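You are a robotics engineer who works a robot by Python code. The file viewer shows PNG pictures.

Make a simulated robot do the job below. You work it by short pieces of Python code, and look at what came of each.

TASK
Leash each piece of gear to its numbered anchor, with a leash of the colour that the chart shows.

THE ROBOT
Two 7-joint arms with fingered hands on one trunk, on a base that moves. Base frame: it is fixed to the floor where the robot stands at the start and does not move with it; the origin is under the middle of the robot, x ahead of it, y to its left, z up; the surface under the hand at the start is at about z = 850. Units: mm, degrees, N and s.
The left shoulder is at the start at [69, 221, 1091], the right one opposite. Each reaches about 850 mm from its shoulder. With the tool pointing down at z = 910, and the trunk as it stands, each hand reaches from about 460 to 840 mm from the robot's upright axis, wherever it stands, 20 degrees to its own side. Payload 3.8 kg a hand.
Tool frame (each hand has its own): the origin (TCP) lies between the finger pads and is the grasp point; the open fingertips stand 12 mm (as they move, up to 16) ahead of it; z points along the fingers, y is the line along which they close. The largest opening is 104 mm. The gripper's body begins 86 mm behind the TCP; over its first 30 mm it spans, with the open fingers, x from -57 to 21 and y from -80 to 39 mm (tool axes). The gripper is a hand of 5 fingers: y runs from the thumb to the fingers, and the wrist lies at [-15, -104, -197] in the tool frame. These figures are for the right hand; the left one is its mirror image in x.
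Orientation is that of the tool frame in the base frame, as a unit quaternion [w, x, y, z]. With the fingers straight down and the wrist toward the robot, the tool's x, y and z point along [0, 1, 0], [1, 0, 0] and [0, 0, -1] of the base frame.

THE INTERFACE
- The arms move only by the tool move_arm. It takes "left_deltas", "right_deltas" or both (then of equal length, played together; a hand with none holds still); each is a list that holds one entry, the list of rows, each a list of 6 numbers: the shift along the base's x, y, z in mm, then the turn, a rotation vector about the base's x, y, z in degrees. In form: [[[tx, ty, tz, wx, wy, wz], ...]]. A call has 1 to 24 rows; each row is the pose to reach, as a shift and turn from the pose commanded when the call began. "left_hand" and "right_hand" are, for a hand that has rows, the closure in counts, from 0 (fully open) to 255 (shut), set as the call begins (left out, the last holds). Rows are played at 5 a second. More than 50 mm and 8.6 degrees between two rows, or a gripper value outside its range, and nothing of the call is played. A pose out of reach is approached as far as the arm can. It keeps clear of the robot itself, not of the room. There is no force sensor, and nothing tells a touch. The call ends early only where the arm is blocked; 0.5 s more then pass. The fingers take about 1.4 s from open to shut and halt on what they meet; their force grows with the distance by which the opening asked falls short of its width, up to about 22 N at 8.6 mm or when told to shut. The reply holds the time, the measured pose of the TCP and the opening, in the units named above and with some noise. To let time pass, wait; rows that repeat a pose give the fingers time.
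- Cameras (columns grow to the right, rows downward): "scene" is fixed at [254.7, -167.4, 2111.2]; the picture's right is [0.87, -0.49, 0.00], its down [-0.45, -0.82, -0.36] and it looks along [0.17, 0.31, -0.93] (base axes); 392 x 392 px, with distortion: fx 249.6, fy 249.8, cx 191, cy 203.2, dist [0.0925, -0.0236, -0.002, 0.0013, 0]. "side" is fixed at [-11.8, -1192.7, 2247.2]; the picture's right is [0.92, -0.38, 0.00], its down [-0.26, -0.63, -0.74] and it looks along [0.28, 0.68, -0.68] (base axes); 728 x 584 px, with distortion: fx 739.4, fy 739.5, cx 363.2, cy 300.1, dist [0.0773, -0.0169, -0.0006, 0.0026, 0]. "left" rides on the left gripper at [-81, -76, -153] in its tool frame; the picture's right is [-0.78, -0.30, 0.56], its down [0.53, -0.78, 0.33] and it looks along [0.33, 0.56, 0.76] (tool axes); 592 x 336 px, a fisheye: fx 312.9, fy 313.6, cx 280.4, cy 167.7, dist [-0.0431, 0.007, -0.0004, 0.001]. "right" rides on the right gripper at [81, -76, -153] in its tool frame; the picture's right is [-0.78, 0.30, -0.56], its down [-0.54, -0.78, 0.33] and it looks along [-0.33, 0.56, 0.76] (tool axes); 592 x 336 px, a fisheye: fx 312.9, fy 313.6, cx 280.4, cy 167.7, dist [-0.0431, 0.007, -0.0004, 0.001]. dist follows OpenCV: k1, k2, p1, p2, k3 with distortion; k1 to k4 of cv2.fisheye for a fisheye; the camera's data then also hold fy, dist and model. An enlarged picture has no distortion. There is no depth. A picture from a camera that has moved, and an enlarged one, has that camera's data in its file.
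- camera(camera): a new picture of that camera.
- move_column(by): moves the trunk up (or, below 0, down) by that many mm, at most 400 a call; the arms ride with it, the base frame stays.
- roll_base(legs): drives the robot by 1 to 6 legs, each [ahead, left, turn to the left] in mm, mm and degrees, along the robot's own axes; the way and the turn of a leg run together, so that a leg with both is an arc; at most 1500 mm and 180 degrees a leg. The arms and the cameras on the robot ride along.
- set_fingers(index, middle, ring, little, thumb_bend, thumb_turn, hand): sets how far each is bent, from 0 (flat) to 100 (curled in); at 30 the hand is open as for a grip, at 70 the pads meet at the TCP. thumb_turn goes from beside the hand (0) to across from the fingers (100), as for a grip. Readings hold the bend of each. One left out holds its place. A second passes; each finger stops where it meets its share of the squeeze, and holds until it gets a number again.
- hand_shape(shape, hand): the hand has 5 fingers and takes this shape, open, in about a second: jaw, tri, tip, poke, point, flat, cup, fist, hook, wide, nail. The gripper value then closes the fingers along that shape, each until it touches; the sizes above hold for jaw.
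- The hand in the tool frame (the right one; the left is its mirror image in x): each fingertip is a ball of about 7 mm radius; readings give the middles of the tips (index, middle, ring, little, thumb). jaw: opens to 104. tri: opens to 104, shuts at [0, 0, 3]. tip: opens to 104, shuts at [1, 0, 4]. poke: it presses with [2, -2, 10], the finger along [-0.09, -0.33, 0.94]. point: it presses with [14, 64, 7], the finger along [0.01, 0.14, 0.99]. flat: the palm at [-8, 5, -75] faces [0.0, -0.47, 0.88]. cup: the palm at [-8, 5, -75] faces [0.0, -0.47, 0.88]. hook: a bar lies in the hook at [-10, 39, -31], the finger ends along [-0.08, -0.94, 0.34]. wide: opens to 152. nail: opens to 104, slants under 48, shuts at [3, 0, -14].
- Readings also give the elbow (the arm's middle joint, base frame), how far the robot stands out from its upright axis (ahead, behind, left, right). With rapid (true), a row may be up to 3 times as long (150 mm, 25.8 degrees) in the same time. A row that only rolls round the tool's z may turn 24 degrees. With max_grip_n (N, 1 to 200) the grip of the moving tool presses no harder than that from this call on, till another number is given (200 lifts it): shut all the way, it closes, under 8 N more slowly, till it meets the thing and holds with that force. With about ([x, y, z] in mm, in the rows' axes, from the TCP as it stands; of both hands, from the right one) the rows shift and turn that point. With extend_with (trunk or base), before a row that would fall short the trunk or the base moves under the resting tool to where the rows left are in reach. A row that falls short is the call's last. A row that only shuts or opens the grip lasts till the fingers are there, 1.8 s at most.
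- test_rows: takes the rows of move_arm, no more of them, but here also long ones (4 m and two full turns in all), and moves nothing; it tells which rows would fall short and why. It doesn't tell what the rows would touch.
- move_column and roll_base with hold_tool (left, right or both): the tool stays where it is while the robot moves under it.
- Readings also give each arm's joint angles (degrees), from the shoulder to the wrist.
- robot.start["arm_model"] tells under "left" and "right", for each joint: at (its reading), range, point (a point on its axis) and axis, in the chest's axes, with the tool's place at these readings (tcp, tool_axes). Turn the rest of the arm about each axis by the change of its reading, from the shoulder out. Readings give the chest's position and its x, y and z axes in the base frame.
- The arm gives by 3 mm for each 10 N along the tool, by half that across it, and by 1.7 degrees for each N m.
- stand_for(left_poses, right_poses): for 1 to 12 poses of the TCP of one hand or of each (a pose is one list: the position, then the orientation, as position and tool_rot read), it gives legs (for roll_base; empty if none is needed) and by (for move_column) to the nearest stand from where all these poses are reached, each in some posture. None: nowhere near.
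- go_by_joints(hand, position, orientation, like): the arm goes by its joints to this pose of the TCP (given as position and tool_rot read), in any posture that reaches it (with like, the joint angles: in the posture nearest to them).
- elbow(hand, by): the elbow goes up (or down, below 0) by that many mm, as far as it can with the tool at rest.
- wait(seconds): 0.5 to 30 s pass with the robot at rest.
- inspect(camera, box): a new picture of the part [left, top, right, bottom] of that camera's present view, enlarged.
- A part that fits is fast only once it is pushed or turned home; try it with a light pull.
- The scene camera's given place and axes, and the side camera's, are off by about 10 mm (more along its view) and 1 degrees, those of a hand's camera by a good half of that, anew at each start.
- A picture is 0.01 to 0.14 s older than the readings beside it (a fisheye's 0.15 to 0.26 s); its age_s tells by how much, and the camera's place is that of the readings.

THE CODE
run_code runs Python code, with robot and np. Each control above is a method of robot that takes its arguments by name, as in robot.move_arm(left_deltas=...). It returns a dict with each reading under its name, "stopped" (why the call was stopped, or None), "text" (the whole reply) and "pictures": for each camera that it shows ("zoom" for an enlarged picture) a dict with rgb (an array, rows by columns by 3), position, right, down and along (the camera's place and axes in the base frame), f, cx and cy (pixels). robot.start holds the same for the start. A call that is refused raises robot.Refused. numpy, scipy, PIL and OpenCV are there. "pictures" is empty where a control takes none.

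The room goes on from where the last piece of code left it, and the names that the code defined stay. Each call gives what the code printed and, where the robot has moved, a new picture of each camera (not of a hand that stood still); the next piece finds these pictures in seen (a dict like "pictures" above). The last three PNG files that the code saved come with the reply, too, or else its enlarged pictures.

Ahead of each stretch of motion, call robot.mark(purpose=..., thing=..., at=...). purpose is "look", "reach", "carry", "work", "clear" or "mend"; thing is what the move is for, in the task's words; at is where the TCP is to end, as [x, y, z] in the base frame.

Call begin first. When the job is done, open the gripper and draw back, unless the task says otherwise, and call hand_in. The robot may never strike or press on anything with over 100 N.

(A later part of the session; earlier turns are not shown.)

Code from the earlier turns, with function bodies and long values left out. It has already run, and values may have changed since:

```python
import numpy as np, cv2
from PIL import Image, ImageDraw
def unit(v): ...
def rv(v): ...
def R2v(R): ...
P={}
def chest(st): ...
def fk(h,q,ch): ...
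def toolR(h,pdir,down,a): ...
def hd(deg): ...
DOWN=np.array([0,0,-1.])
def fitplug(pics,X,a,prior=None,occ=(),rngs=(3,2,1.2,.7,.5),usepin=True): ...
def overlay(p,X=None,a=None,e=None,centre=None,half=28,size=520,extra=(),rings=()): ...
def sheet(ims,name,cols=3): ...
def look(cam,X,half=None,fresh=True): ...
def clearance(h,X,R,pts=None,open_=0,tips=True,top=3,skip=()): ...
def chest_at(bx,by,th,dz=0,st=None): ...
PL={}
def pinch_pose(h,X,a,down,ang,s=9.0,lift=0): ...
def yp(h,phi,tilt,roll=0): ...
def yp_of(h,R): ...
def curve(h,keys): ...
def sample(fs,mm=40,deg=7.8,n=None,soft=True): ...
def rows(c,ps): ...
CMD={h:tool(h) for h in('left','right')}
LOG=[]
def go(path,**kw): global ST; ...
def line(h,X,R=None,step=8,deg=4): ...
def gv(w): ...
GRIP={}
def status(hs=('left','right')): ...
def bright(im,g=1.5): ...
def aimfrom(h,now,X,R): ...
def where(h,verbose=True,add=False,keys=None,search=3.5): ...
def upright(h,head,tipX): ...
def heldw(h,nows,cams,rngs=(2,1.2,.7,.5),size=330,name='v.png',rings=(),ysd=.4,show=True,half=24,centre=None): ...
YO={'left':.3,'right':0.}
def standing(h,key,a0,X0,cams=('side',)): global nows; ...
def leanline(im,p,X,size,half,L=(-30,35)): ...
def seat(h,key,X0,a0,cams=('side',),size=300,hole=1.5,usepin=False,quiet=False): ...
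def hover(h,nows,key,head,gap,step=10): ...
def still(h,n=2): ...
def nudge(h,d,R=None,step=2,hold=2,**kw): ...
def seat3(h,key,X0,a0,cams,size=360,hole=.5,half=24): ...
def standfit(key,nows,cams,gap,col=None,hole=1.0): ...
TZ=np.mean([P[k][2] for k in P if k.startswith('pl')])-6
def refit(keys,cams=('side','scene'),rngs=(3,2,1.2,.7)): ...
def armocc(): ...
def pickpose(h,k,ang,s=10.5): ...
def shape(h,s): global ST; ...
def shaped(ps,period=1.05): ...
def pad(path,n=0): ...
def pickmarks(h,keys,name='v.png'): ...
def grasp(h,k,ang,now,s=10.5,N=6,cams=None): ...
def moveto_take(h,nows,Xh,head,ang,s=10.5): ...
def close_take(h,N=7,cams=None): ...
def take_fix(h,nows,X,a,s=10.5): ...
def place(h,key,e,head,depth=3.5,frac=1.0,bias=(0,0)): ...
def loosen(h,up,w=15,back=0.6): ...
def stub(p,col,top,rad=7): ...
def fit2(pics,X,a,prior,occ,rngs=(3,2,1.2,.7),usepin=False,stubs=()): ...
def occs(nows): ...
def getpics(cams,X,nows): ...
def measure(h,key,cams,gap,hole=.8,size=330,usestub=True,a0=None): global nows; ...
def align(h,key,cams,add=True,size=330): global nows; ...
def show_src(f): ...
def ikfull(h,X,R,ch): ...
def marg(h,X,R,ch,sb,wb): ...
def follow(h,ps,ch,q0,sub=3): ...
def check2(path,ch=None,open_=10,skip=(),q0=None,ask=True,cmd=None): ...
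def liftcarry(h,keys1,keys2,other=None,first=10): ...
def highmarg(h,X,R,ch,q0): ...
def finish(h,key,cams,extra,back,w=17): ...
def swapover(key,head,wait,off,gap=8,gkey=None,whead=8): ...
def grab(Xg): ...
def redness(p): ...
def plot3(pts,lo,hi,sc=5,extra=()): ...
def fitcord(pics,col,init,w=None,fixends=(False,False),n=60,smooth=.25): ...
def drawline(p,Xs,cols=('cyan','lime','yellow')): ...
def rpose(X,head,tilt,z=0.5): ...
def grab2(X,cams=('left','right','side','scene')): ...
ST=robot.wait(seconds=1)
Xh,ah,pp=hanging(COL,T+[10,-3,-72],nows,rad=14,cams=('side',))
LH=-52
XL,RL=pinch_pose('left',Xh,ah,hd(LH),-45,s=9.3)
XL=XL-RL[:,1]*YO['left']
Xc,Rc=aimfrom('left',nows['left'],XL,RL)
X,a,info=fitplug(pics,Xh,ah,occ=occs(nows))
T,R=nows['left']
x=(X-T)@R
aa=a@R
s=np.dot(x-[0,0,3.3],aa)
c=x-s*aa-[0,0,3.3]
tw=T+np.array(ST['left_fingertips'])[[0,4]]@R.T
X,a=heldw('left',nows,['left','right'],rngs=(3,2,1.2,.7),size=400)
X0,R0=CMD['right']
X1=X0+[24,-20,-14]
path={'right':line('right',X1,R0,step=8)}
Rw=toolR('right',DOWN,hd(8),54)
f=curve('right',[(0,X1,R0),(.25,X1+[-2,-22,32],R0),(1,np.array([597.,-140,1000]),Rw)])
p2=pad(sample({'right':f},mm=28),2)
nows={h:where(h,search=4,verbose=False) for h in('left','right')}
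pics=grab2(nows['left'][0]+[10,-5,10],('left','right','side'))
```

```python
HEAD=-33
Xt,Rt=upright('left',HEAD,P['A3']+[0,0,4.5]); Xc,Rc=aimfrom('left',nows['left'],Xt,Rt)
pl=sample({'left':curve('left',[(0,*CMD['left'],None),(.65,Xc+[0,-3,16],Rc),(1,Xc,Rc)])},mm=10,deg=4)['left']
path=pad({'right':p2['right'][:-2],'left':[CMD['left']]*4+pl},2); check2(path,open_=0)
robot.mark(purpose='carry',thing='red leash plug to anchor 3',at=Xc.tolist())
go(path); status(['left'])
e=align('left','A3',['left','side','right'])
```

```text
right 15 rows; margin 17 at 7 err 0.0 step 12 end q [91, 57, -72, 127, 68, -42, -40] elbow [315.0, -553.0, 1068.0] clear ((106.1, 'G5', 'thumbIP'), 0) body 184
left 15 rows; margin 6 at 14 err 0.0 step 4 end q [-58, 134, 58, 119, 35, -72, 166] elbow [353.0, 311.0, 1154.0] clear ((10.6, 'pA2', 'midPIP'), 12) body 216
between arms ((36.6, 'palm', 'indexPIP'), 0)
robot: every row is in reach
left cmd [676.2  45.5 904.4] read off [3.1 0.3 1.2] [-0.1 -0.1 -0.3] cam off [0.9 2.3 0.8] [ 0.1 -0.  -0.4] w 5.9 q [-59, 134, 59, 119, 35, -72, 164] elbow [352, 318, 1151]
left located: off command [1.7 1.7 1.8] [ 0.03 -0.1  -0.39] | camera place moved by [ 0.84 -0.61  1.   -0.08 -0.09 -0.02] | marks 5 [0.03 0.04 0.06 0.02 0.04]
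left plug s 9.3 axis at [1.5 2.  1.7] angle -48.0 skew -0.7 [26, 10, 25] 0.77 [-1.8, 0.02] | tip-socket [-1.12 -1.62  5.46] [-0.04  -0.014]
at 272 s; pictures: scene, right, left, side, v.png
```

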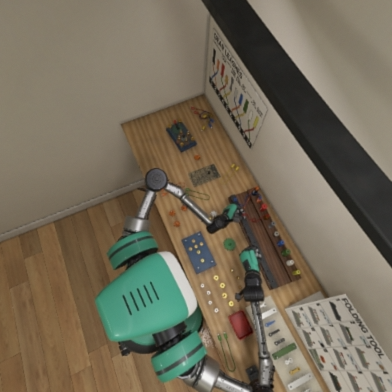

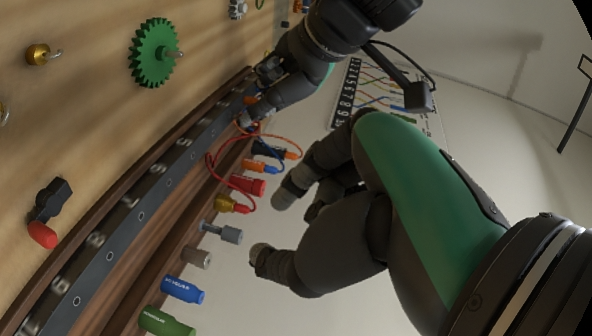

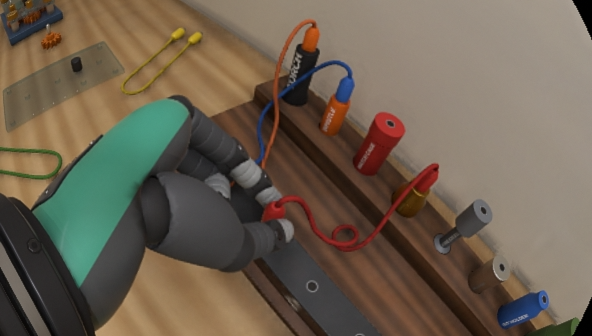

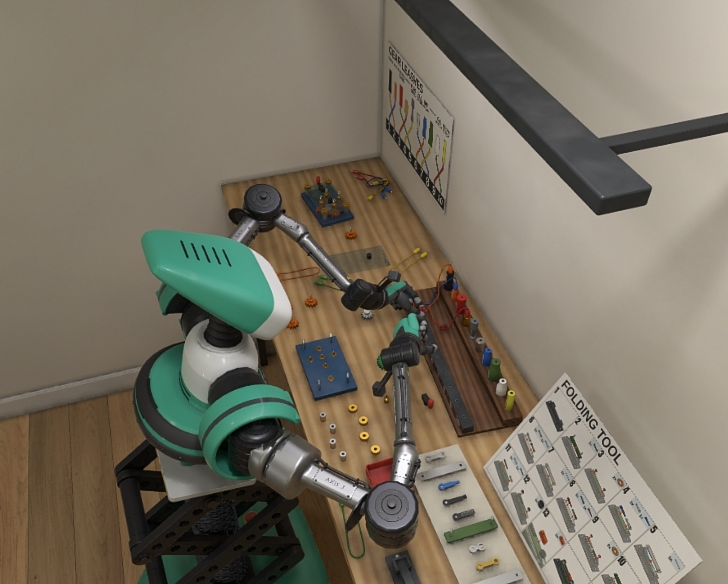

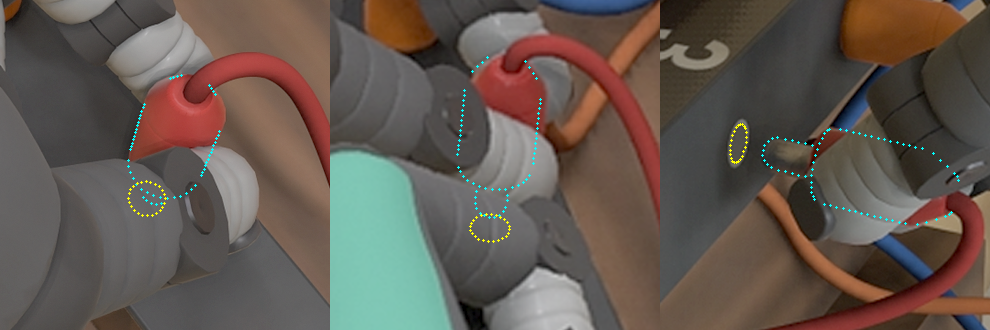

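```python
hover('left',nows,'A3',HEAD,2.0)
e=align('left','A3',['left','side','right']); status(['left'])
```

```text
left located: off command [1.4 2.1 0.6] [-0.17  0.6  -0.2 ] | camera place moved by [ 0.72  0.31 -0.11 -0.02 -0.09  0.11] | marks 6 [0.04 0.02 0.02 0.02 0.06 0.02]
left plug s 10.7 axis at [1.3 2.4 1.9] angle -47.9 skew -0.8 [25, 14, 21] 0.74 [-3.18, -0.03] | tip-socket [-0.16  0.53 -0.68] [-0.011 -0.006]
left cmd [676.4  46.8 900.9] read off [0.3 1.9 0. ] [-0.2  0.5 -0.4] cam off [0.7 1.8 0.7] [-0.2  0.7 -0.3] w 5.8 q [-59, 132, 58, 119, 31, -70, 165] elbow [347, 319, 1144]
at 273 s; pictures: scene, left, side, v.png
```

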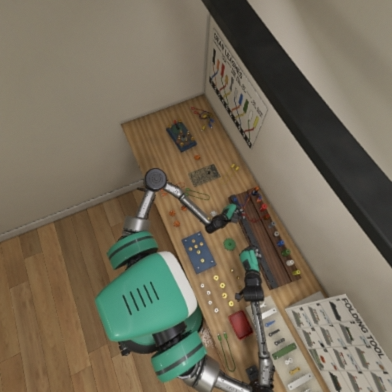

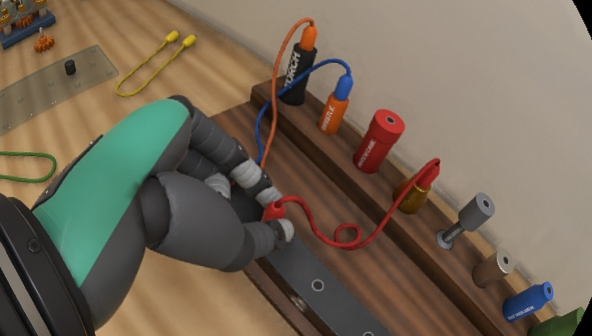

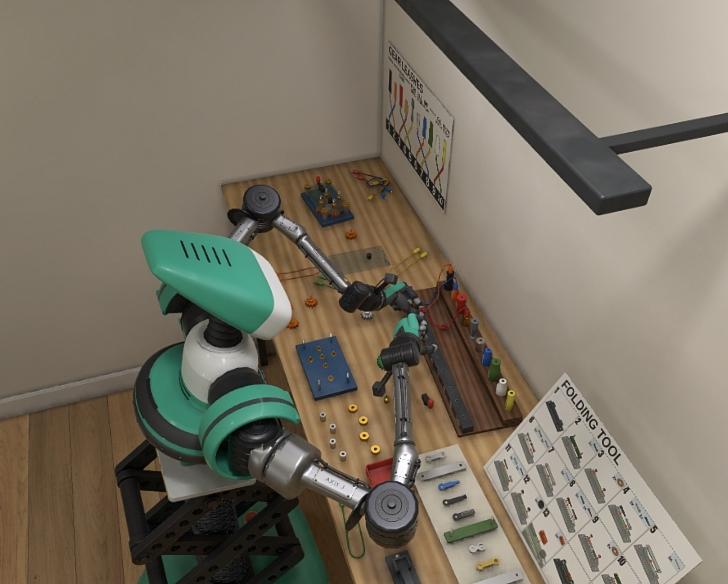

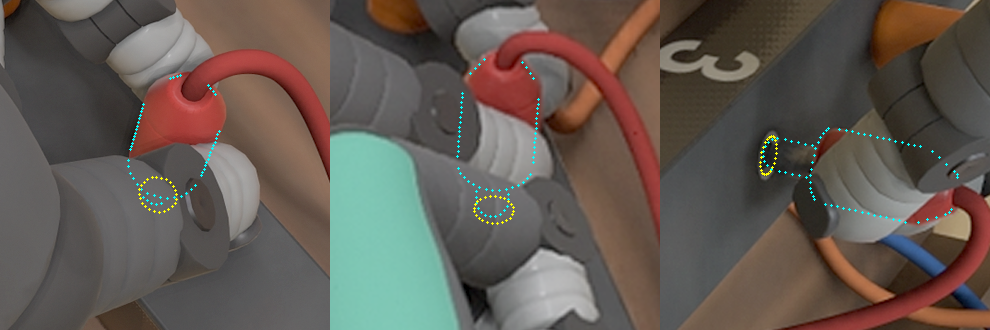

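```python
robot.mark(purpose='work',thing='red leash plug into anchor 3',at=(CMD['left'][0]+[0,0,-4]).tolist())
nudge('left',np.array([.1,-.3,-3.6]),step=1.5,hold=2)
X,a=measure('left','A3',['left','side','right'],8.0); status(['left'])
```

```text
A3 face-socket [0.2 0.4 7.4] axis [-0.008 -0.005] | pinch-socket [ 0.6 -1.9 17.3] s 9.9 axis-pinch [-0.4  2.4 -0. ] | hand off [1.1 2.2 1.5] [27, 15, 3] stubs 0 0.55 [-3.17, -0.0]
left cmd [676.5  46.5 897.3] read off [0.6 1.7 2.4] [-0.3  0.4 -0.4] cam off [0.5 2.7 0.4] [-0.3  0.6 -0.3] w 5.8 q [-60, 133, 58, 119, 30, -70, 166] elbow [350, 319, 1142]
at 274 s; pictures: scene, side, v.png
```

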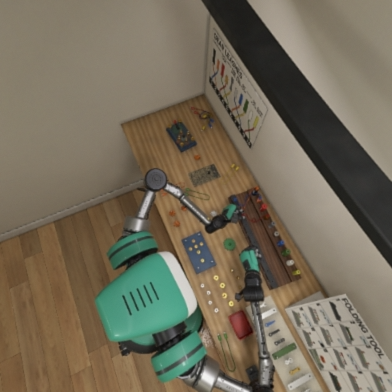

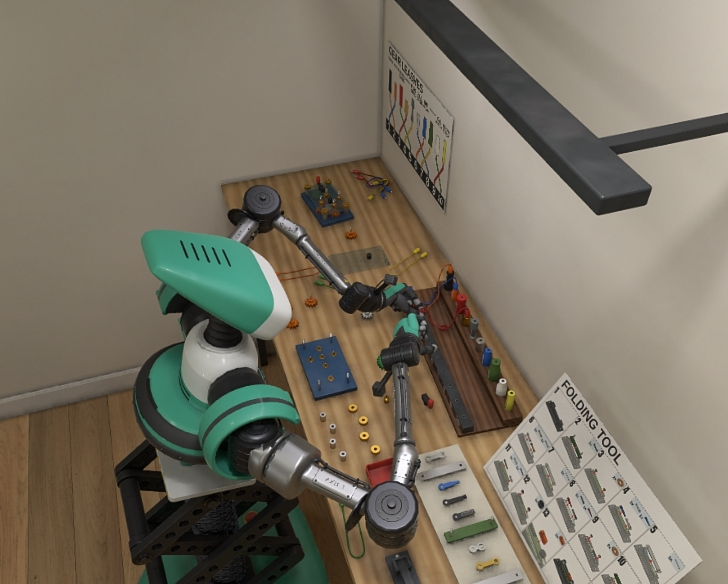

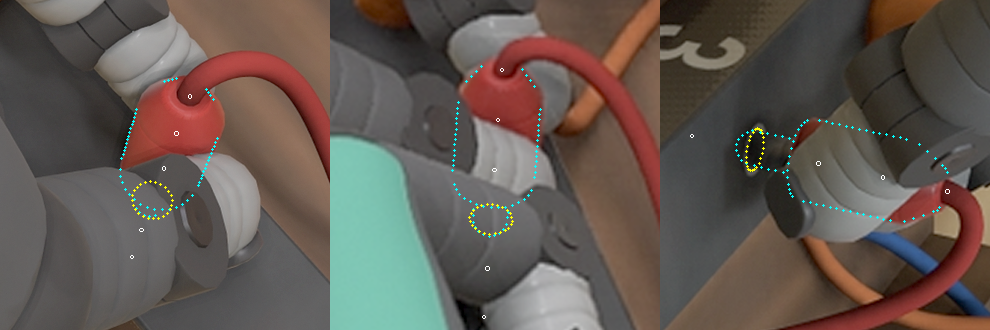

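```python
loosen('left',np.array([-.2,1.4,12.6]),w=15,back=0.6)
X,a=measure('left','A3',['left','side','right'],7.5); status(['left'])
```

```text
A3 face-socket [ 0.5 -0.1  7.4] axis [0.001 0.014] | pinch-socket [-0.2 -0.6 29.4] s 22.0 axis-pinch [0.7 0.2 0. ] | hand off [0.5 2.1 0.3] [24, 7, 31] stubs 0 0.54 [-2.84, -0.03]
left cmd [676.3  47.9 910.5] read off [1.4 1.8 0.6] [-0.5  0.5 -0.2] cam off [0.6 2.4 0.9] [-0.2  0.7 -0.3] w 16.0 q [-58, 132, 58, 120, 32, -71, 164] elbow [344, 323, 1148]
at 277 s; pictures: scene, left, side, v.png
```

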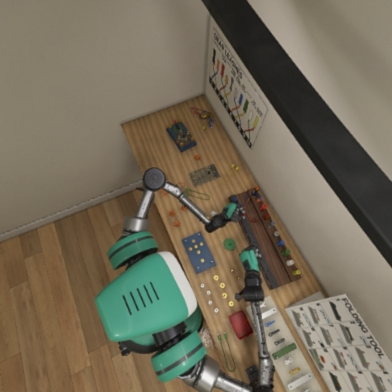

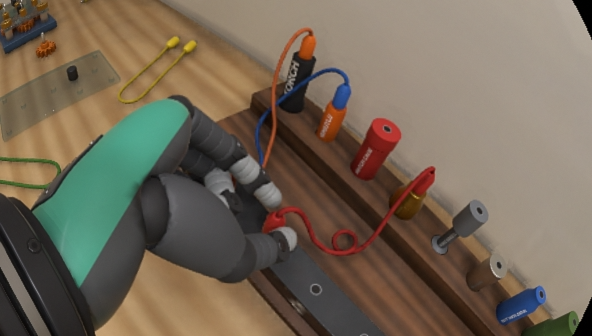

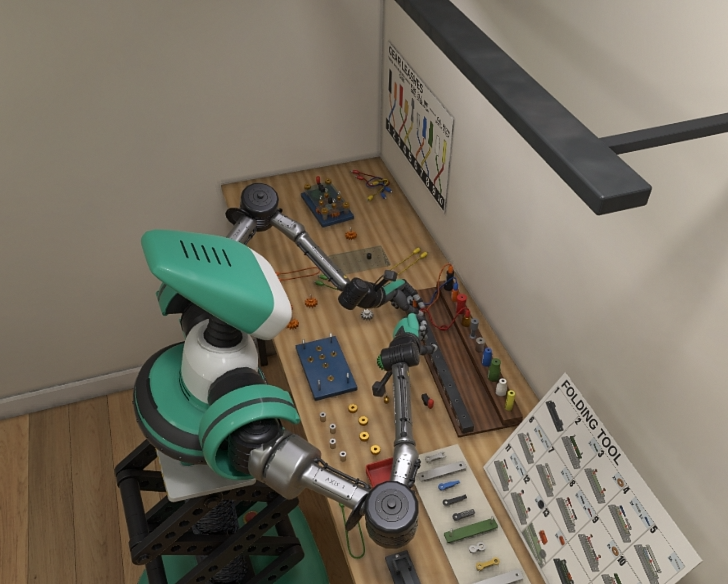

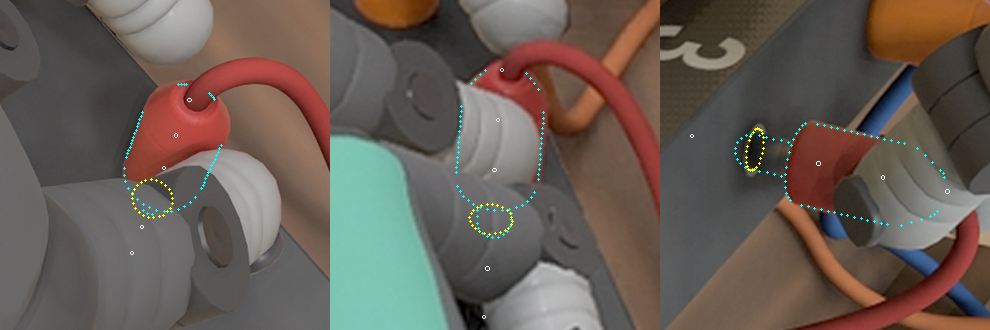

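```python
go({'left':still('left',1)},left_hand=255,max_grip_n=10)
print(ST['left_fingertips'][::4],ST['left_grip_width'])
C0=CMD['left'][0].copy()
nudge('left',np.array([0.3,1.3,-10.0]),step=2.5,hold=2)
X,a=measure('left','A3',['left','side','right'],3.0)
print(ST['left_fingertips'][::4],ST['left_grip_width'])
```

```text
[[-0.7, 6.6, 4.4], [0.6, -9.1, 3.4]] 0.6
A3 face-socket [ 1.4 -0.   4.6] axis [-0.089  0.071] | pinch-socket [ 1.1 -0.4 27. ] s 22.2 axis-pinch [ 2.3 -1.2 -0.3] | hand off [1.5 1.1 7.9] [3, 11, 36] stubs 0 0.66 [0.51, 0.02]
[[-2.9, 5.5, 4.0], [-0.5, -10.0, 3.3]] 0.3
at 280 s; pictures: scene, left, side, v.png
```

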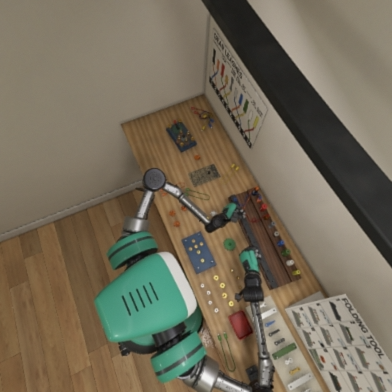

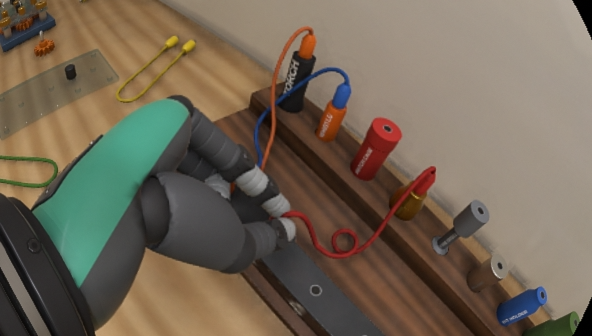

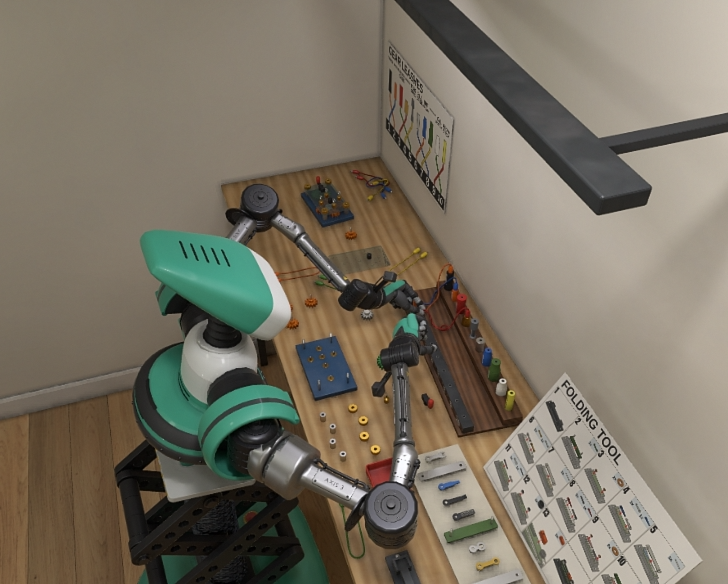

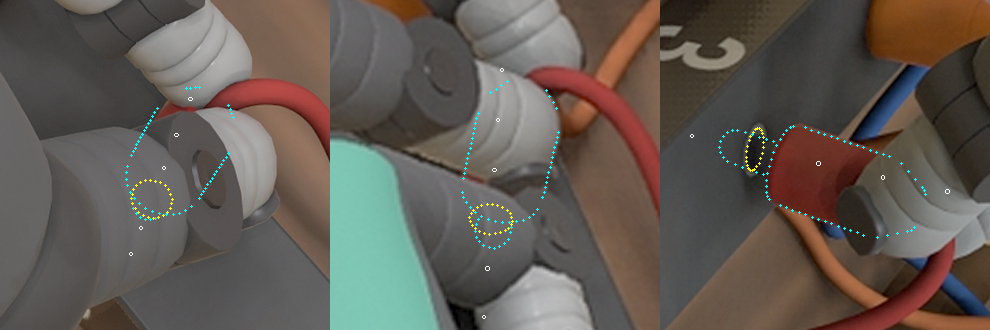

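```python
nudge('left',np.array([-2.6,1.4,0.]),step=1.0,hold=2)
X,a=measure('left','A3',['left','side','right'],3.0)
print(ST['left_fingertips'][::4],ST['left_grip_width'])
```

```text
A3 face-socket [0.5 0.2 4. ] axis [0.004 0.024] | pinch-socket [-1.4  1.1 26.4] s 22.5 axis-pinch [ 1.8 -1.4 -0. ] | hand off [1.6 1.2 7.4] [5, 8, 38] stubs 0 0.64 [-0.29, 0.04]
[[-2.9, 5.5, 4.0], [-0.5, -10.0, 3.3]] 0.3
at 281 s; pictures: scene, side, v.png
```

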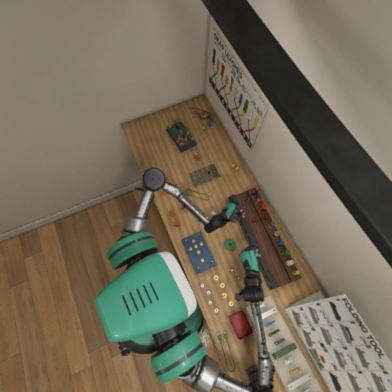

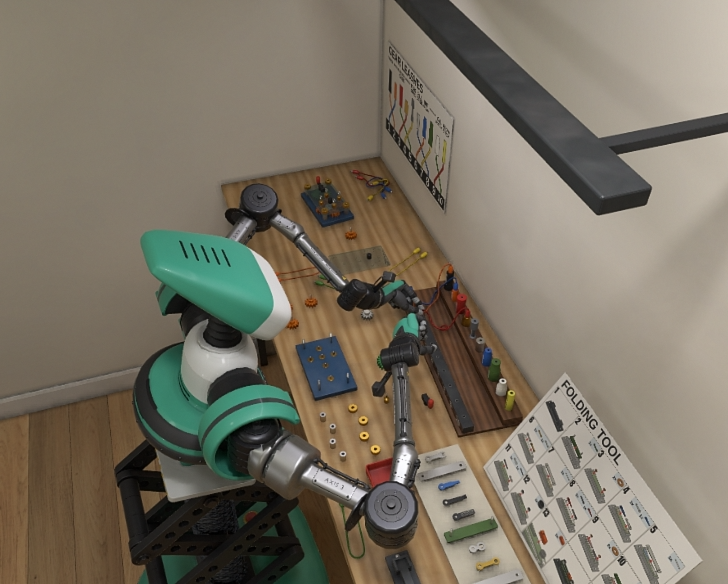

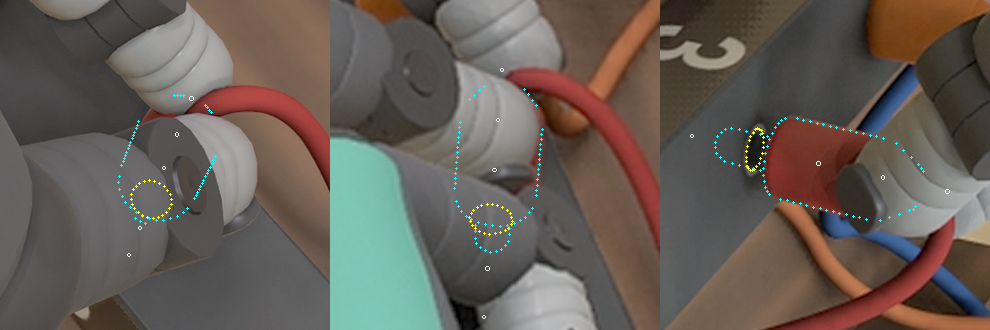

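```python
nudge('left',np.array([0,.2,-5.5]),step=1.8,hold=2)
X,a=measure('left','A3',['left','side','right'],1.0)
print(ST['left_fingertips'][::4],ST['left_grip_width'])
```

```text
A3 face-socket [ 0.3  0.1 -0.1] axis [-0.017  0.016] | pinch-socket [-0.9  1.5 21.9] s 21.9 axis-pinch [ 1.6 -1.8 -0.1] | hand off [2.1 1.4 8.3] [1, 7, 37] stubs 0 0.55 [-0.25, 0.0]
[[-2.9, 5.5, 4.0], [-2.3, -9.4, 4.1]] 0.3
at 282 s; pictures: scene, left, side, v.png
```

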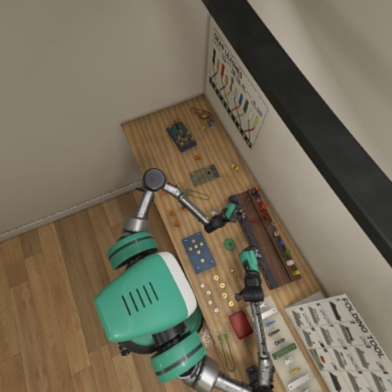

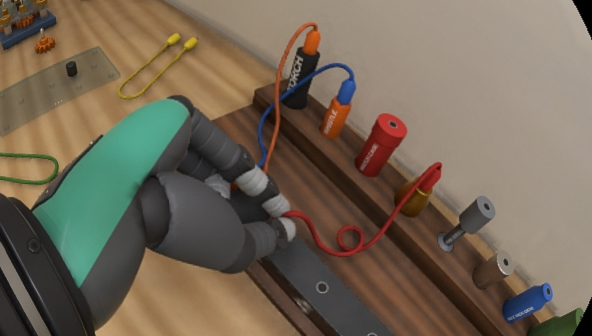

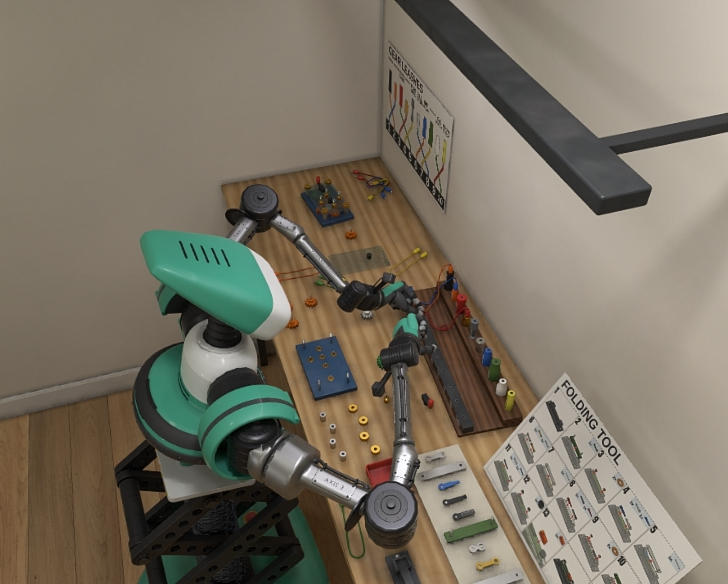

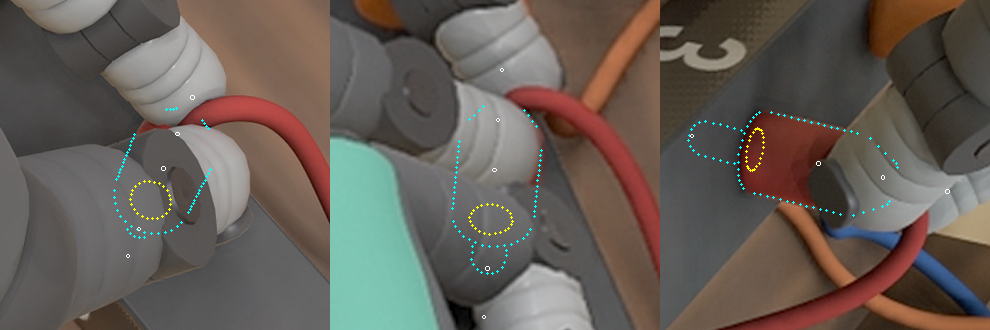

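```python
X,a=finish('left','A3',['left','side','right'],0,np.array([.8,-1.2,8.0]),w=17)
refit(['Y1a','Y1b'])
ch=chest(ST)
for K in('Y1a','Y1b'):
  for ang in(-45,52):
    Xp,Rp=pickpose('left',K,ang); s=ikfull('left',Xp,Rp,ch)
    print(K,ang,np.round(yp_of('left',Rp)),clearance('left',Xp,Rp,open_=6,tips=False,top=3))
    if s is None: print('  out of reach'); continue
    Q=s['Q'].reshape(-1,7); M=s['M'].ravel(); E=np.tile(s['E'],(4,1))
    for sg in(1,-1):
        ok=(np.sign(Q[:,5])==sg)&(Q[:,2]>0)&(E[:,2]>950)&(E[:,1]>100)
        if ok.any(): i=np.where(ok,M,-999).argmax(); print('  ',sg,round(M[i]),Q[i].round(0),E[i].round(0))
```

```text
A3 face-socket [ 0.1 -0.1 -0. ] axis [-0.023  0.012] | pinch-socket [ 0.8  1.  21. ] s 21.1 axis-pinch [-0.2 -1.3 -0. ] | hand off [ 3.   2.  -0.5] [23, 0, 28] stubs 0 0.36 [-1.68, -0.0]
Y1a [815.9 336.9 854.6] 23.3 [59, 55] 0.26
Y1b [826.7 311.1 854.7] 23.7 [61, 55] 0.26
Y1a -45 [203. -45.] [(12.7, 'table', 'thumbIP'), (38.2, 'glass', 'cam'), (42.1, 'knob', 'cam')]
   1 24 [109.   1. 120.  57. 127.  67.  21.] [ 430.  150. 1114.]
   -1 30 [  69.    7.   43.   57.   17.  -79. -122.] [390. 176. 950.]
Y1a 52 [23. 38.] [(7.2, 'table', 'litPIP'), (15.4, 'glass', 'litPIP'), (42.6, 'pG1', 'wrist')]
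   1 28 [ 69.   5.   3.  46. 133.  82. -62.] [399. 149. 958.]
   -1 28 [ 69.   5.   3.  46. -47. -82. 118.] [399. 149. 958.]
Y1b -45 [204. -45.] [(12.7, 'table', 'thumbIP'), (38.2, 'glass', 'cam'), (44.6, 'back wall', 'litPIP')]
   1 22 [111.  -1. 124.  58. 124.  63.  21.] [ 430.  137. 1122.]
   -1 26 [  70.    3.   45.   58.   12.  -77. -122.] [395. 155. 953.]
Y1b 52 [24. 38.] [(7.2, 'table', 'litPIP'), (22.4, 'pG1', 'wrist'), (26.9, 'glass', 'litp')]
   1 26 [ 73.   3.   2.  40. 132.  82. -58.] [408. 137. 975.]
   -1 26 [ 73.   3.   2.  40. -48. -82. 122.] [408. 137. 975.]
at 284 s; pictures: scene, left, side, v.png
```

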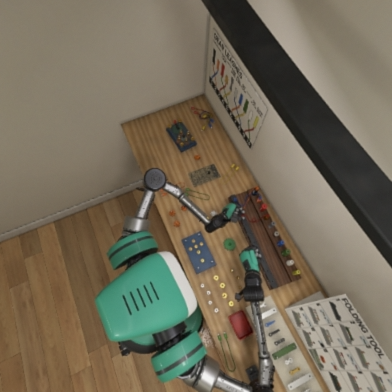

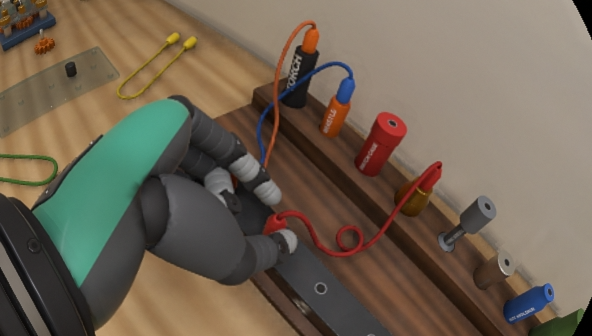

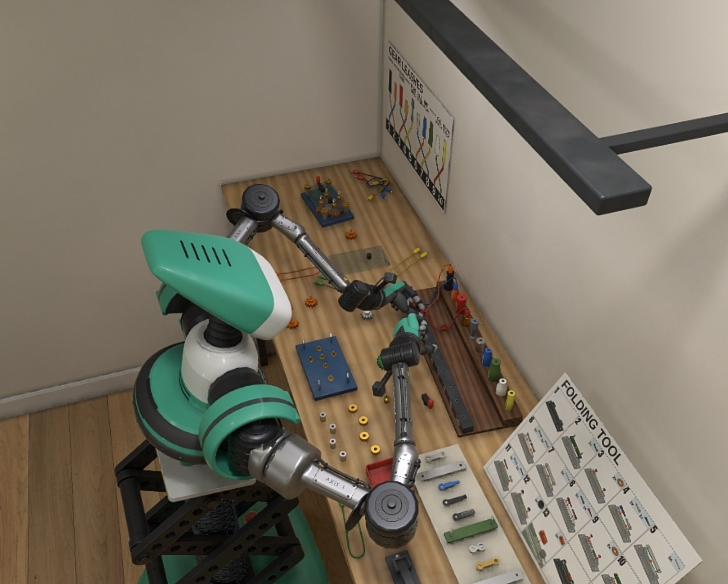

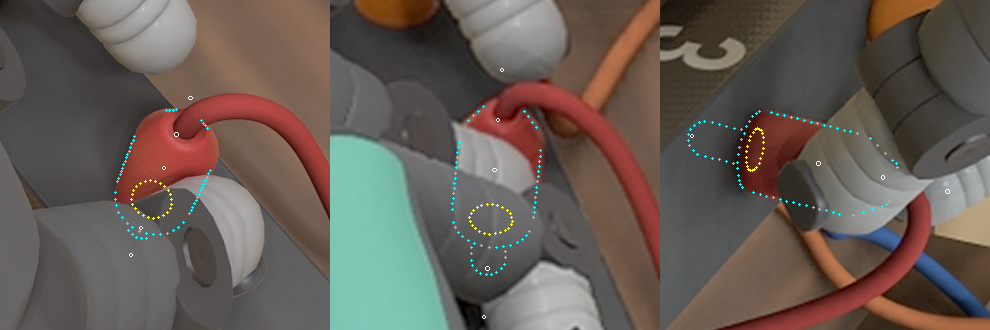

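```python
COL='yellow'; K='Y1a'
Xp,Rp=pickpose('left',K,-45); X0,R0=CMD['left']
def topick(Xp,Rp,mid,midor,ref=-33,mm=45):
    X0,R0=CMD['left']; pd=unit((Rp[:,2])*[1,1,0])
    f=curve('left',[(0,X0,R0,ref),(.1,X0+[-8,5,48],R0),(.2,X0+[-25,45,100],(ref-10,36)),(.55,np.array(mid,float),midor),(.85,Xp-pd*35+[0,0,85],Rp),(1,Xp+[-1.5,-1.5,27],Rp)])
    return pad(sample({'left':f},mm=mm),2)
for mid,mo in(([660,300,1010],(-100,-5)),([600,380,1010],(-110,-10)),([700,260,1020],(-100,0))):
    path=topick(Xp,Rp,mid,mo); check2(path,open_=8,skip=('pA3',))
    for q in follow('left',path['left'],chest(ST),ST['left_joint angles'])[::3]: print('   ',q[0].round(0),fk('left',q[0],chest(ST))[2][3].round(0))
```

```text
left 26 rows; margin 1 at 23 err 0.0 step 21 end q [-65, 125, 56, 60, 153, -28, -114] elbow [324.0, 347.0, 1118.0] clear ((27.8, 'pA2', 'ringPIP'), 0) body 196
between arms ((104.9, 'cam', 'litMCP'), 0)
robot: every row is in reach
    [-56. 131.  57. 122.  33. -72. 164.] [ 341.  323. 1157.]
    [-40. 119.  60. 122.  60. -67. 125.] [ 277.  364. 1180.]
    [-36. 111.  58. 110.  77. -62.  79.] [ 244.  385. 1163.]
    [-36. 108.  59.  98.  88. -62.  37.] [ 237.  390. 1157.]
    [-37. 109.  59.  91.  93. -62.   7.] [ 240.  389. 1157.]
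    [-40. 110.  60.  90.  93. -56. -16.] [ 246.  386. 1155.]
    [-46. 110.  61.  87.  98. -44. -44.] [ 253.  386. 1144.]
    [-58. 116.  62.  74. 128. -31. -92.] [ 285.  373. 1129.]
    [ -65.  125.   56.   60.  153.  -28. -114.] [ 324.  347. 1117.]
left 26 rows; margin 1 at 23 err 0.0 step 17 end q [-65, 125, 56, 60, 153, -28, -114] elbow [324.0, 347.0, 1118.0] clear ((27.9, 'pA2', 'ringPIP'), 0) body 198
between arms ((104.9, 'cam', 'litMCP'), 0)
robot: every row is in reach
    [-55. 131.  58. 122.  33. -72. 164.] [ 341.  323. 1157.]
    [-40. 118.  60. 122.  60. -67. 125.] [ 275.  365. 1179.]
    [-34. 104.  58. 115.  76. -64.  76.] [ 220.  397. 1147.]
    [-32.  97.  59. 103.  87. -67.  31.] [ 193.  408. 1124.]
    [-31.  94.  60.  94.  93. -69.  -5.] [ 183.  410. 1115.]
    [-32.  94.  59.  95.  94. -64. -28.] [ 183.  410. 1114.]
    [-39. 101.  57.  92. 101. -48. -51.] [ 212.  403. 1129.]
    [-57. 116.  60.  74. 130. -31. -93.] [ 285.  372. 1132.]
    [ -65.  125.   56.   60.  153.  -28. -114.] [ 324.  347. 1117.]
left 26 rows; margin 1 at 23 err 0.0 step 20 end q [-65, 125, 56, 60, 153, -28, -114] elbow [324.0, 347.0, 1118.0] clear ((27.8, 'pA2', 'ringPIP'), 0) body 197
between arms ((104.9, 'cam', 'litMCP'), 0)
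robot: every row is in reach
    [-56. 131.  57. 122.  33. -72. 164.] [ 341.  323. 1157.]
    [-40. 119.  60. 122.  60. -67. 125.] [ 277.  364. 1180.]
    [-37. 114.  59. 108.  78. -61.  79.] [ 255.  378. 1171.]
    [-40. 115.  61.  92.  93. -59.  37.] [ 265.  373. 1171.]
    [-44. 119.  63.  80. 100. -60.   4.] [ 284.  362. 1173.]
    [-47. 119.  64.  79. 101. -55. -21.] [ 288.  362. 1166.]
    [-50. 116.  64.  80. 103. -45. -47.] [ 279.  372. 1150.]
    [-58. 116.  62.  74. 128. -31. -92.] [ 284.  373. 1129.]
    [ -65.  125.   56.   60.  153.  -28. -114.] [ 324.  347. 1117.]
at 284 s; pictures: scene, side
```

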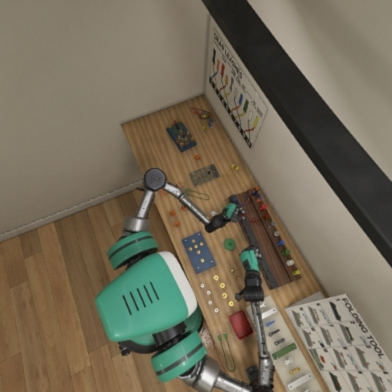

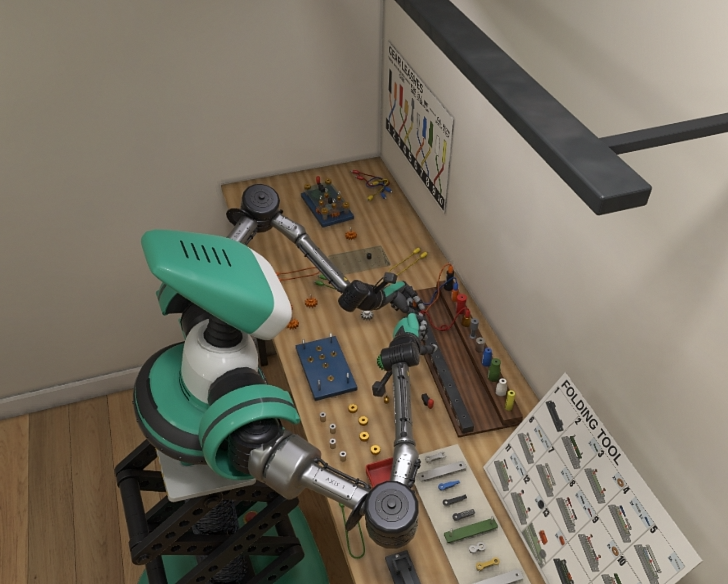

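```python
def fam(h,X,R,ch,cond):
    s=ikfull(h,X,R,ch)
    if s is None: return None
    Q=s['Q'].reshape(-1,7); M=s['M'].ravel(); ok=cond(Q)
    if not ok.any(): return None
    i=np.where(ok,M,-999).argmax(); return round(M[i]),Q[i].round(0).astype(int).tolist()
cl=lambda Q:(Q[:,5]<0)&(Q[:,2]>0)&(Q[:,0]<20)&(Q[:,4]>0)
for by in(-100,-50,0):
    ch2=chest_at(72+.072*by,by,0)
    for ang in(-45,-50,-55):
        Xp,Rp=pickpose('left','Y1a',ang); print(by,ang,fam('left',Xp,Rp,ch2,cl),fam('left',Xp+[-40,-17,170],Rp,ch2,cl))
for ang in(-45,-50):
    Xp,Rp=pickpose('left',K,ang); path=topick(Xp,Rp,[660,300,1010],(-100,-5))
    ps=path['left'][:-2][::2]+[path['left'][-1],(Xp,Rp),(Xp+[0,0,-4],Rp)]
    r=robot.test_rows(left_deltas=rows(CMD['left'],ps)); print(r['text'][:300])
```

```text
-100 -45 (-3, [-69, 127, 56, 57, 160, -27, -120]) (27, [-37, 120, 46, 74, 136, -36, -90])
-100 -50 (-1, [-67, 130, 52, 51, 163, -34, -117]) (25, [-40, 122, 49, 68, 138, -43, -89])
-100 -55 (-2, [-68, 135, 49, 43, 166, -41, -115]) (22, [-44, 125, 52, 61, 140, -50, -89])
-50 -45 (4, [-62, 128, 48, 67, 159, -19, -114]) (27, [-36, 120, 47, 82, 125, -33, -77])
-50 -50 (3, [-63, 130, 49, 62, 156, -25, -108]) (24, [-39, 123, 49, 77, 129, -39, -78])
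-50 -55 (2, [-63, 134, 46, 56, 162, -32, -107]) (22, [-41, 125, 52, 71, 133, -45, -79])
0 -45 (9, [-57, 132, 42, 75, 155, -11, -104]) (25, [-37, 122, 49, 88, 113, -31, -62])
0 -50 (8, [-58, 133, 43, 70, 154, -18, -100]) (23, [-43, 123, 58, 83, 115, -38, -64])
0 -55 (7, [-59, 135, 44, 65, 154, -25, -97]) (21, [-45, 125, 59, 78, 121, -44, -66])
every row is in reach
left fingertips at the last pose, as now bent (base frame): [[814.0, 320.0, 854.0], [779.0, 326.0, 896.0], [783.0, 331.0, 914.0], [786.0, 333.0, 927.0], [800.0, 350.0, 855.0]]
every row is in reach
left fingertips at the last pose, as now bent (base frame): [[814.0, 320.0, 854.0], [783.0, 328.0, 899.0], [787.0, 333.0, 916.0], [792.0, 336.0, 928.0], [801.0, 350.0, 855.0]]
at 284 s; pictures: scene, side
```

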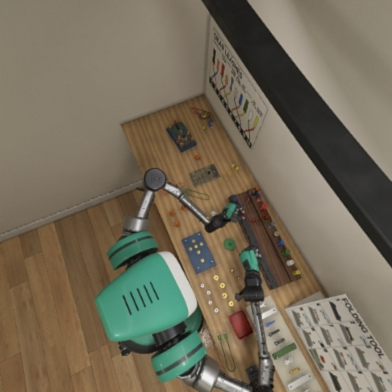

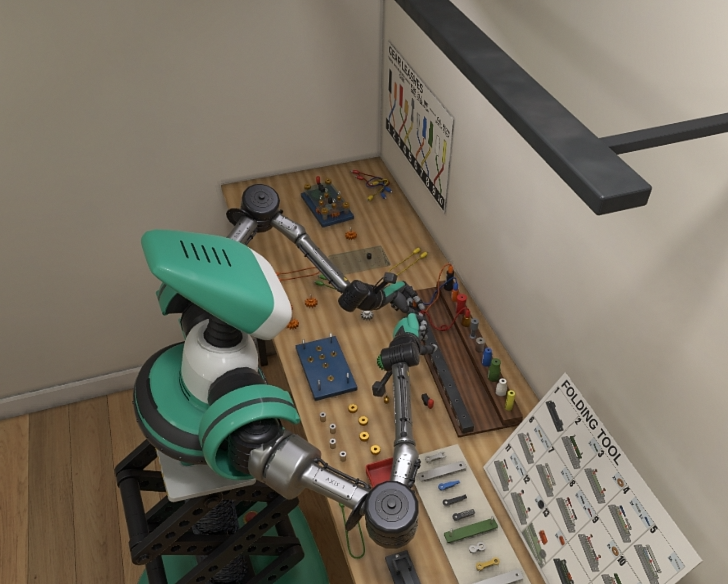

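```python
def pickpose2(h,k,ang,yaw=0,s=10.5):
    X,a=PL[k]; m=X-(s+.4)*a; a2=rv([0,0,yaw])@a; R=toolR(h,a2,DOWN,ang); T=m-R@[0,0,3.3]; T[2]=TZ+8.7-(R@[0,0,3.4])[2]; return T-R[:,1]*.5,R
ch=chest(ST)
for dz in(0,-30,-60):
    c2=(ch[0]+[0,0,dz],ch[1])
    print(dz,[ (yaw,fam('left',*pickpose2('left','Y1a',-45,yaw),c2,cl)) for yaw in(-8,0,8)])
    print('   A4',highmarg('left',*upright('left',-33,P['A4']+[0,0,-3]),c2,[-55,130,58,120,30,-70,160]),'lift',highmarg('left',np.array([612.,-15,1215]),yp('left',-50,45),c2,[-30,134,81,110,82,-76,122]))
print(ST['text'][-400:])
```

```text
0 [(-8, (-6, [-72, 128, 58, 49, 167, -38, -132])), (0, (-2, [-68, 126, 56, 57, 160, -27, -120])), (8, (3, [-63, 127, 48, 64, 152, -17, -104]))]
   A4 (2, [-64, 140, 63, 118, 31, -77, 168]) lift (14, [-38, 133, 91, 111, 77, -82, 122])
-30 [(-8, (-1, [-67, 128, 55, 51, 165, -39, -129])), (0, (3, [-63, 126, 53, 59, 157, -28, -116])), (8, (8, [-58, 126, 45, 65, 148, -19, -99]))]
   A4 (6, [-60, 139, 64, 119, 35, -78, 165]) lift (12, [-36, 135, 92, 106, 80, -83, 119])
-60 [(-8, (2, [-64, 127, 58, 52, 158, -41, -123])), (0, (8, [-58, 126, 50, 60, 155, -30, -112])), (8, (13, [-53, 127, 43, 66, 146, -21, -95]))]
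   A4 (9, [-57, 138, 66, 120, 39, -78, 162]) lift (10, [-34, 137, 92, 101, 82, -84, 116])
93.1, 57.6, -73.2, 126.3, 69.1, -41.9, -40.9]
right_elbow: [314.6, -553.3, 1069.6]
left joints allow a turn about the tool's z of: [100.0, -20.0]
trunk travel left (down, up): [-174.0, 282.0]
robot x, y, heading: [65.3, -100.4, -0.2]
stands out: [632.0, 362.0, 495.0, 520.0]
chest position: [98.6, -99.6, 1098.5]
chest axes: [[0.9782, -0.0038, -0.2077], [0.0039, 1.0, 0.0], [0.2077, -0.0008, 0.9782]]
at 284 s; pictures: none, as the robot has not moved
```

```python
def column(by,**kw):
    global ST
    c0=chest(ST); ST=robot.move_column(by=float(by),**kw); LOG.append(ST['text']); c1=chest(ST)
    for h in CMD:
        if kw.get('hold_tool') not in(h,'both'): CMD[h]=(CMD[h][0]+[0,0,by],CMD[h][1])
    print('chest moved',(c1[0]-c0[0]).round(1),R2v(c1[1]@c0[1].T).round(1),ST['stopped'])
Xp,Rp=pickpose('left',K,-45); X0,R0=CMD['left']; pd=unit(Rp[:,2]*[1,1,0])
f=curve('left',[(0,X0,R0,-33),(.1,X0+[-8,5,48],R0),(.2,X0+[-25,45,100],(-43,36)),(.6,np.array([670.,300,1015]),(-105,-8)),(1,Xp+[-1.5,-1.5,88],Rp)])
path=pad(sample({'left':f},mm=45),0); q=check2(path,open_=8,skip=('pA3',))
print(clearance('right',CMD['right'][0]-[0,0,60],CMD['right'][1],fk('right',ST['right_joint angles'],(ch[0]-[0,0,60],ch[1]))[2],open_=10))
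robot.mark(purpose='reach',thing='yellow leash',at=Xp.tolist())
if go(path,left_hand=gv(17)):
    column(-60); status()
    now=pickmarks('left',['Y1a','Y1b'])
    print(pickpose('left',K,-45)[0]-now[0], ST['left_fingertips'][::4])
```

```text
left 23 rows; margin 6 at 22 err 0.0 step 19 end q [-60, 123, 60, 61, 140, -34, -102] elbow [316.0, 351.0, 1133.0] clear ((27.3, 'pA2', 'ringPIP'), 0) body 197
between arms ((104.8, 'cam', 'litMCP'), 0)
robot: every row is in reach
[(59.2, 'bar', 'thumbtip'), (66.1, 'base', 'elbow'), (69.2, 'crank', 'thumbIP')]
chest moved [ 26.1   0.2 -65.9] [ 0.   5.3 -0. ] None
left cmd [802.1 330.6 888. ] read off [2.5 2.  3.3] [0.4 0.  0.6] cam off [0.8 4.1 3.4] [ 0.4 -0.1  0.6] w 17.7 q [-53, 116, 65, 70, 128, -35, -93] elbow [314, 372, 1058]
right cmd [ 597. -140.  940.] read off [ 1.2 -0.2  3.3] [-0.1  0.2  0.3] cam off [ 2.  -0.4  5. ] [-0.1  0.2  0.2] w 22.1 q [78, 53, -48, 131, 66, -56, -44] elbow [342, -539, 938]
left located: off command [-0.   4.1 -1. ] [ 0.46 -0.01  0.57] | camera place moved by [-0.76 -0.   -4.46  0.04  0.14  0.02] | marks 2 [0.31 0.5 ]
[  1.50823959  -2.59601938 -26.98675572] [[-0.1, 16.2, 3.5], [0.6, -16.2, 3.0]]
at 291 s; pictures: scene, right, left, side, v.png
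```

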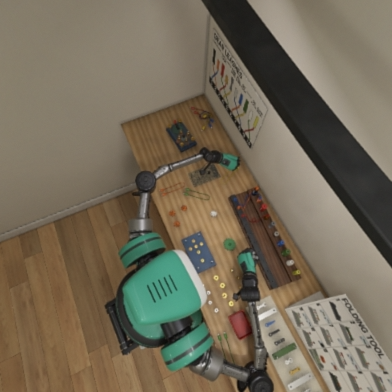

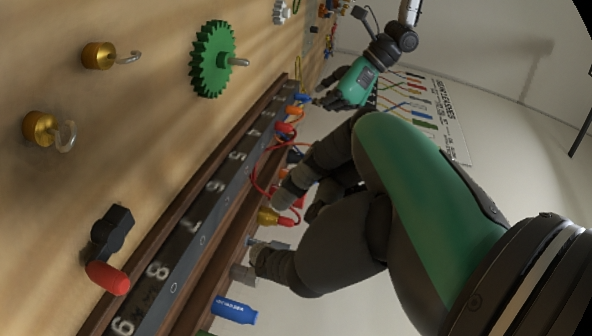

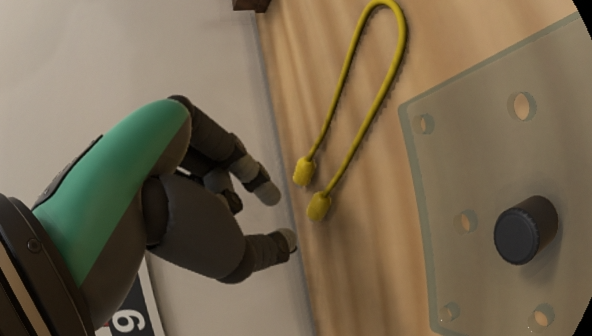

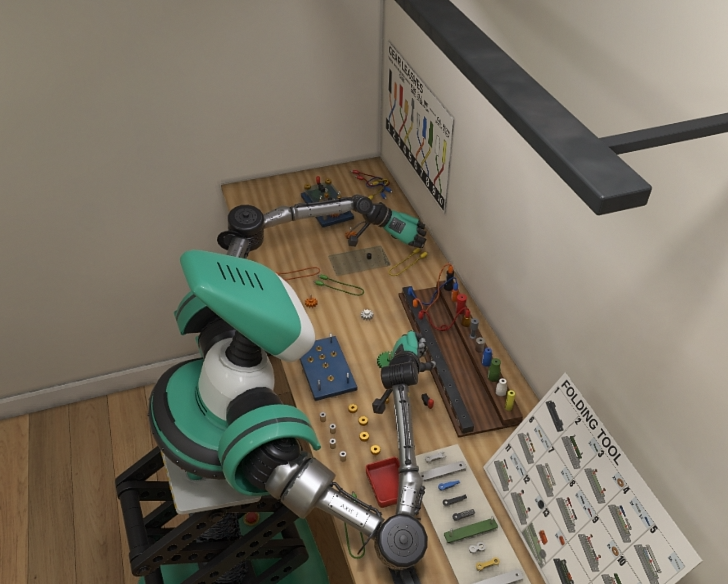

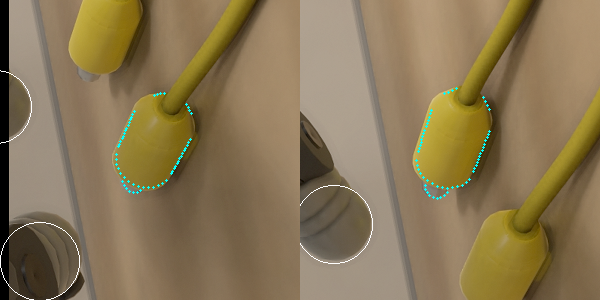

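```python
now=pickmarks('left',['Y1a','Y1b']); status()
print(where('right',search=5)[0]-CMD['right'][0])
E=np.array(ST['right_elbow'])
ims=[bright(Image.fromarray(look(c,E+[0,-20,-60],half=hf)['rgb'])).resize((560,560)) for c,hf in(('side',70),('scene',45))]
sheet(ims,'v.png',2)
```

```text
left located: off command [-0.   4.1 -1. ] [ 0.46 -0.01  0.57] | camera place moved by [-0.76  0.01 -4.45  0.04  0.14  0.02] | marks 2 [0.31 0.5 ]
left cmd [802.1 330.6 888. ] read off [2.5 2.  3.3] [0.4 0.  0.6] cam off [0.8 4.1 3.4] [ 0.4 -0.1  0.6] w 17.7 q [-53, 116, 65, 70, 128, -35, -93] elbow [314, 372, 1058]
right cmd [ 597. -140.  940.] read off [ 1.2 -0.2  3.3] [-0.1  0.2  0.3] cam off [ 2.  -0.4  5. ] [-0.1  0.2  0.2] w 22.1 q [78, 53, -48, 131, 66, -56, -44] elbow [342, -539, 938]
right located: off command [ 1.6 -0.3  4.2] [-0.14  0.2   0.23] | camera place moved by [-0.37  0.08 -0.76  0.01 -0.01  0.05] | marks 0 []
[ 1.6411663  -0.29613374  4.20326384]
at 291 s; pictures: v.png
```

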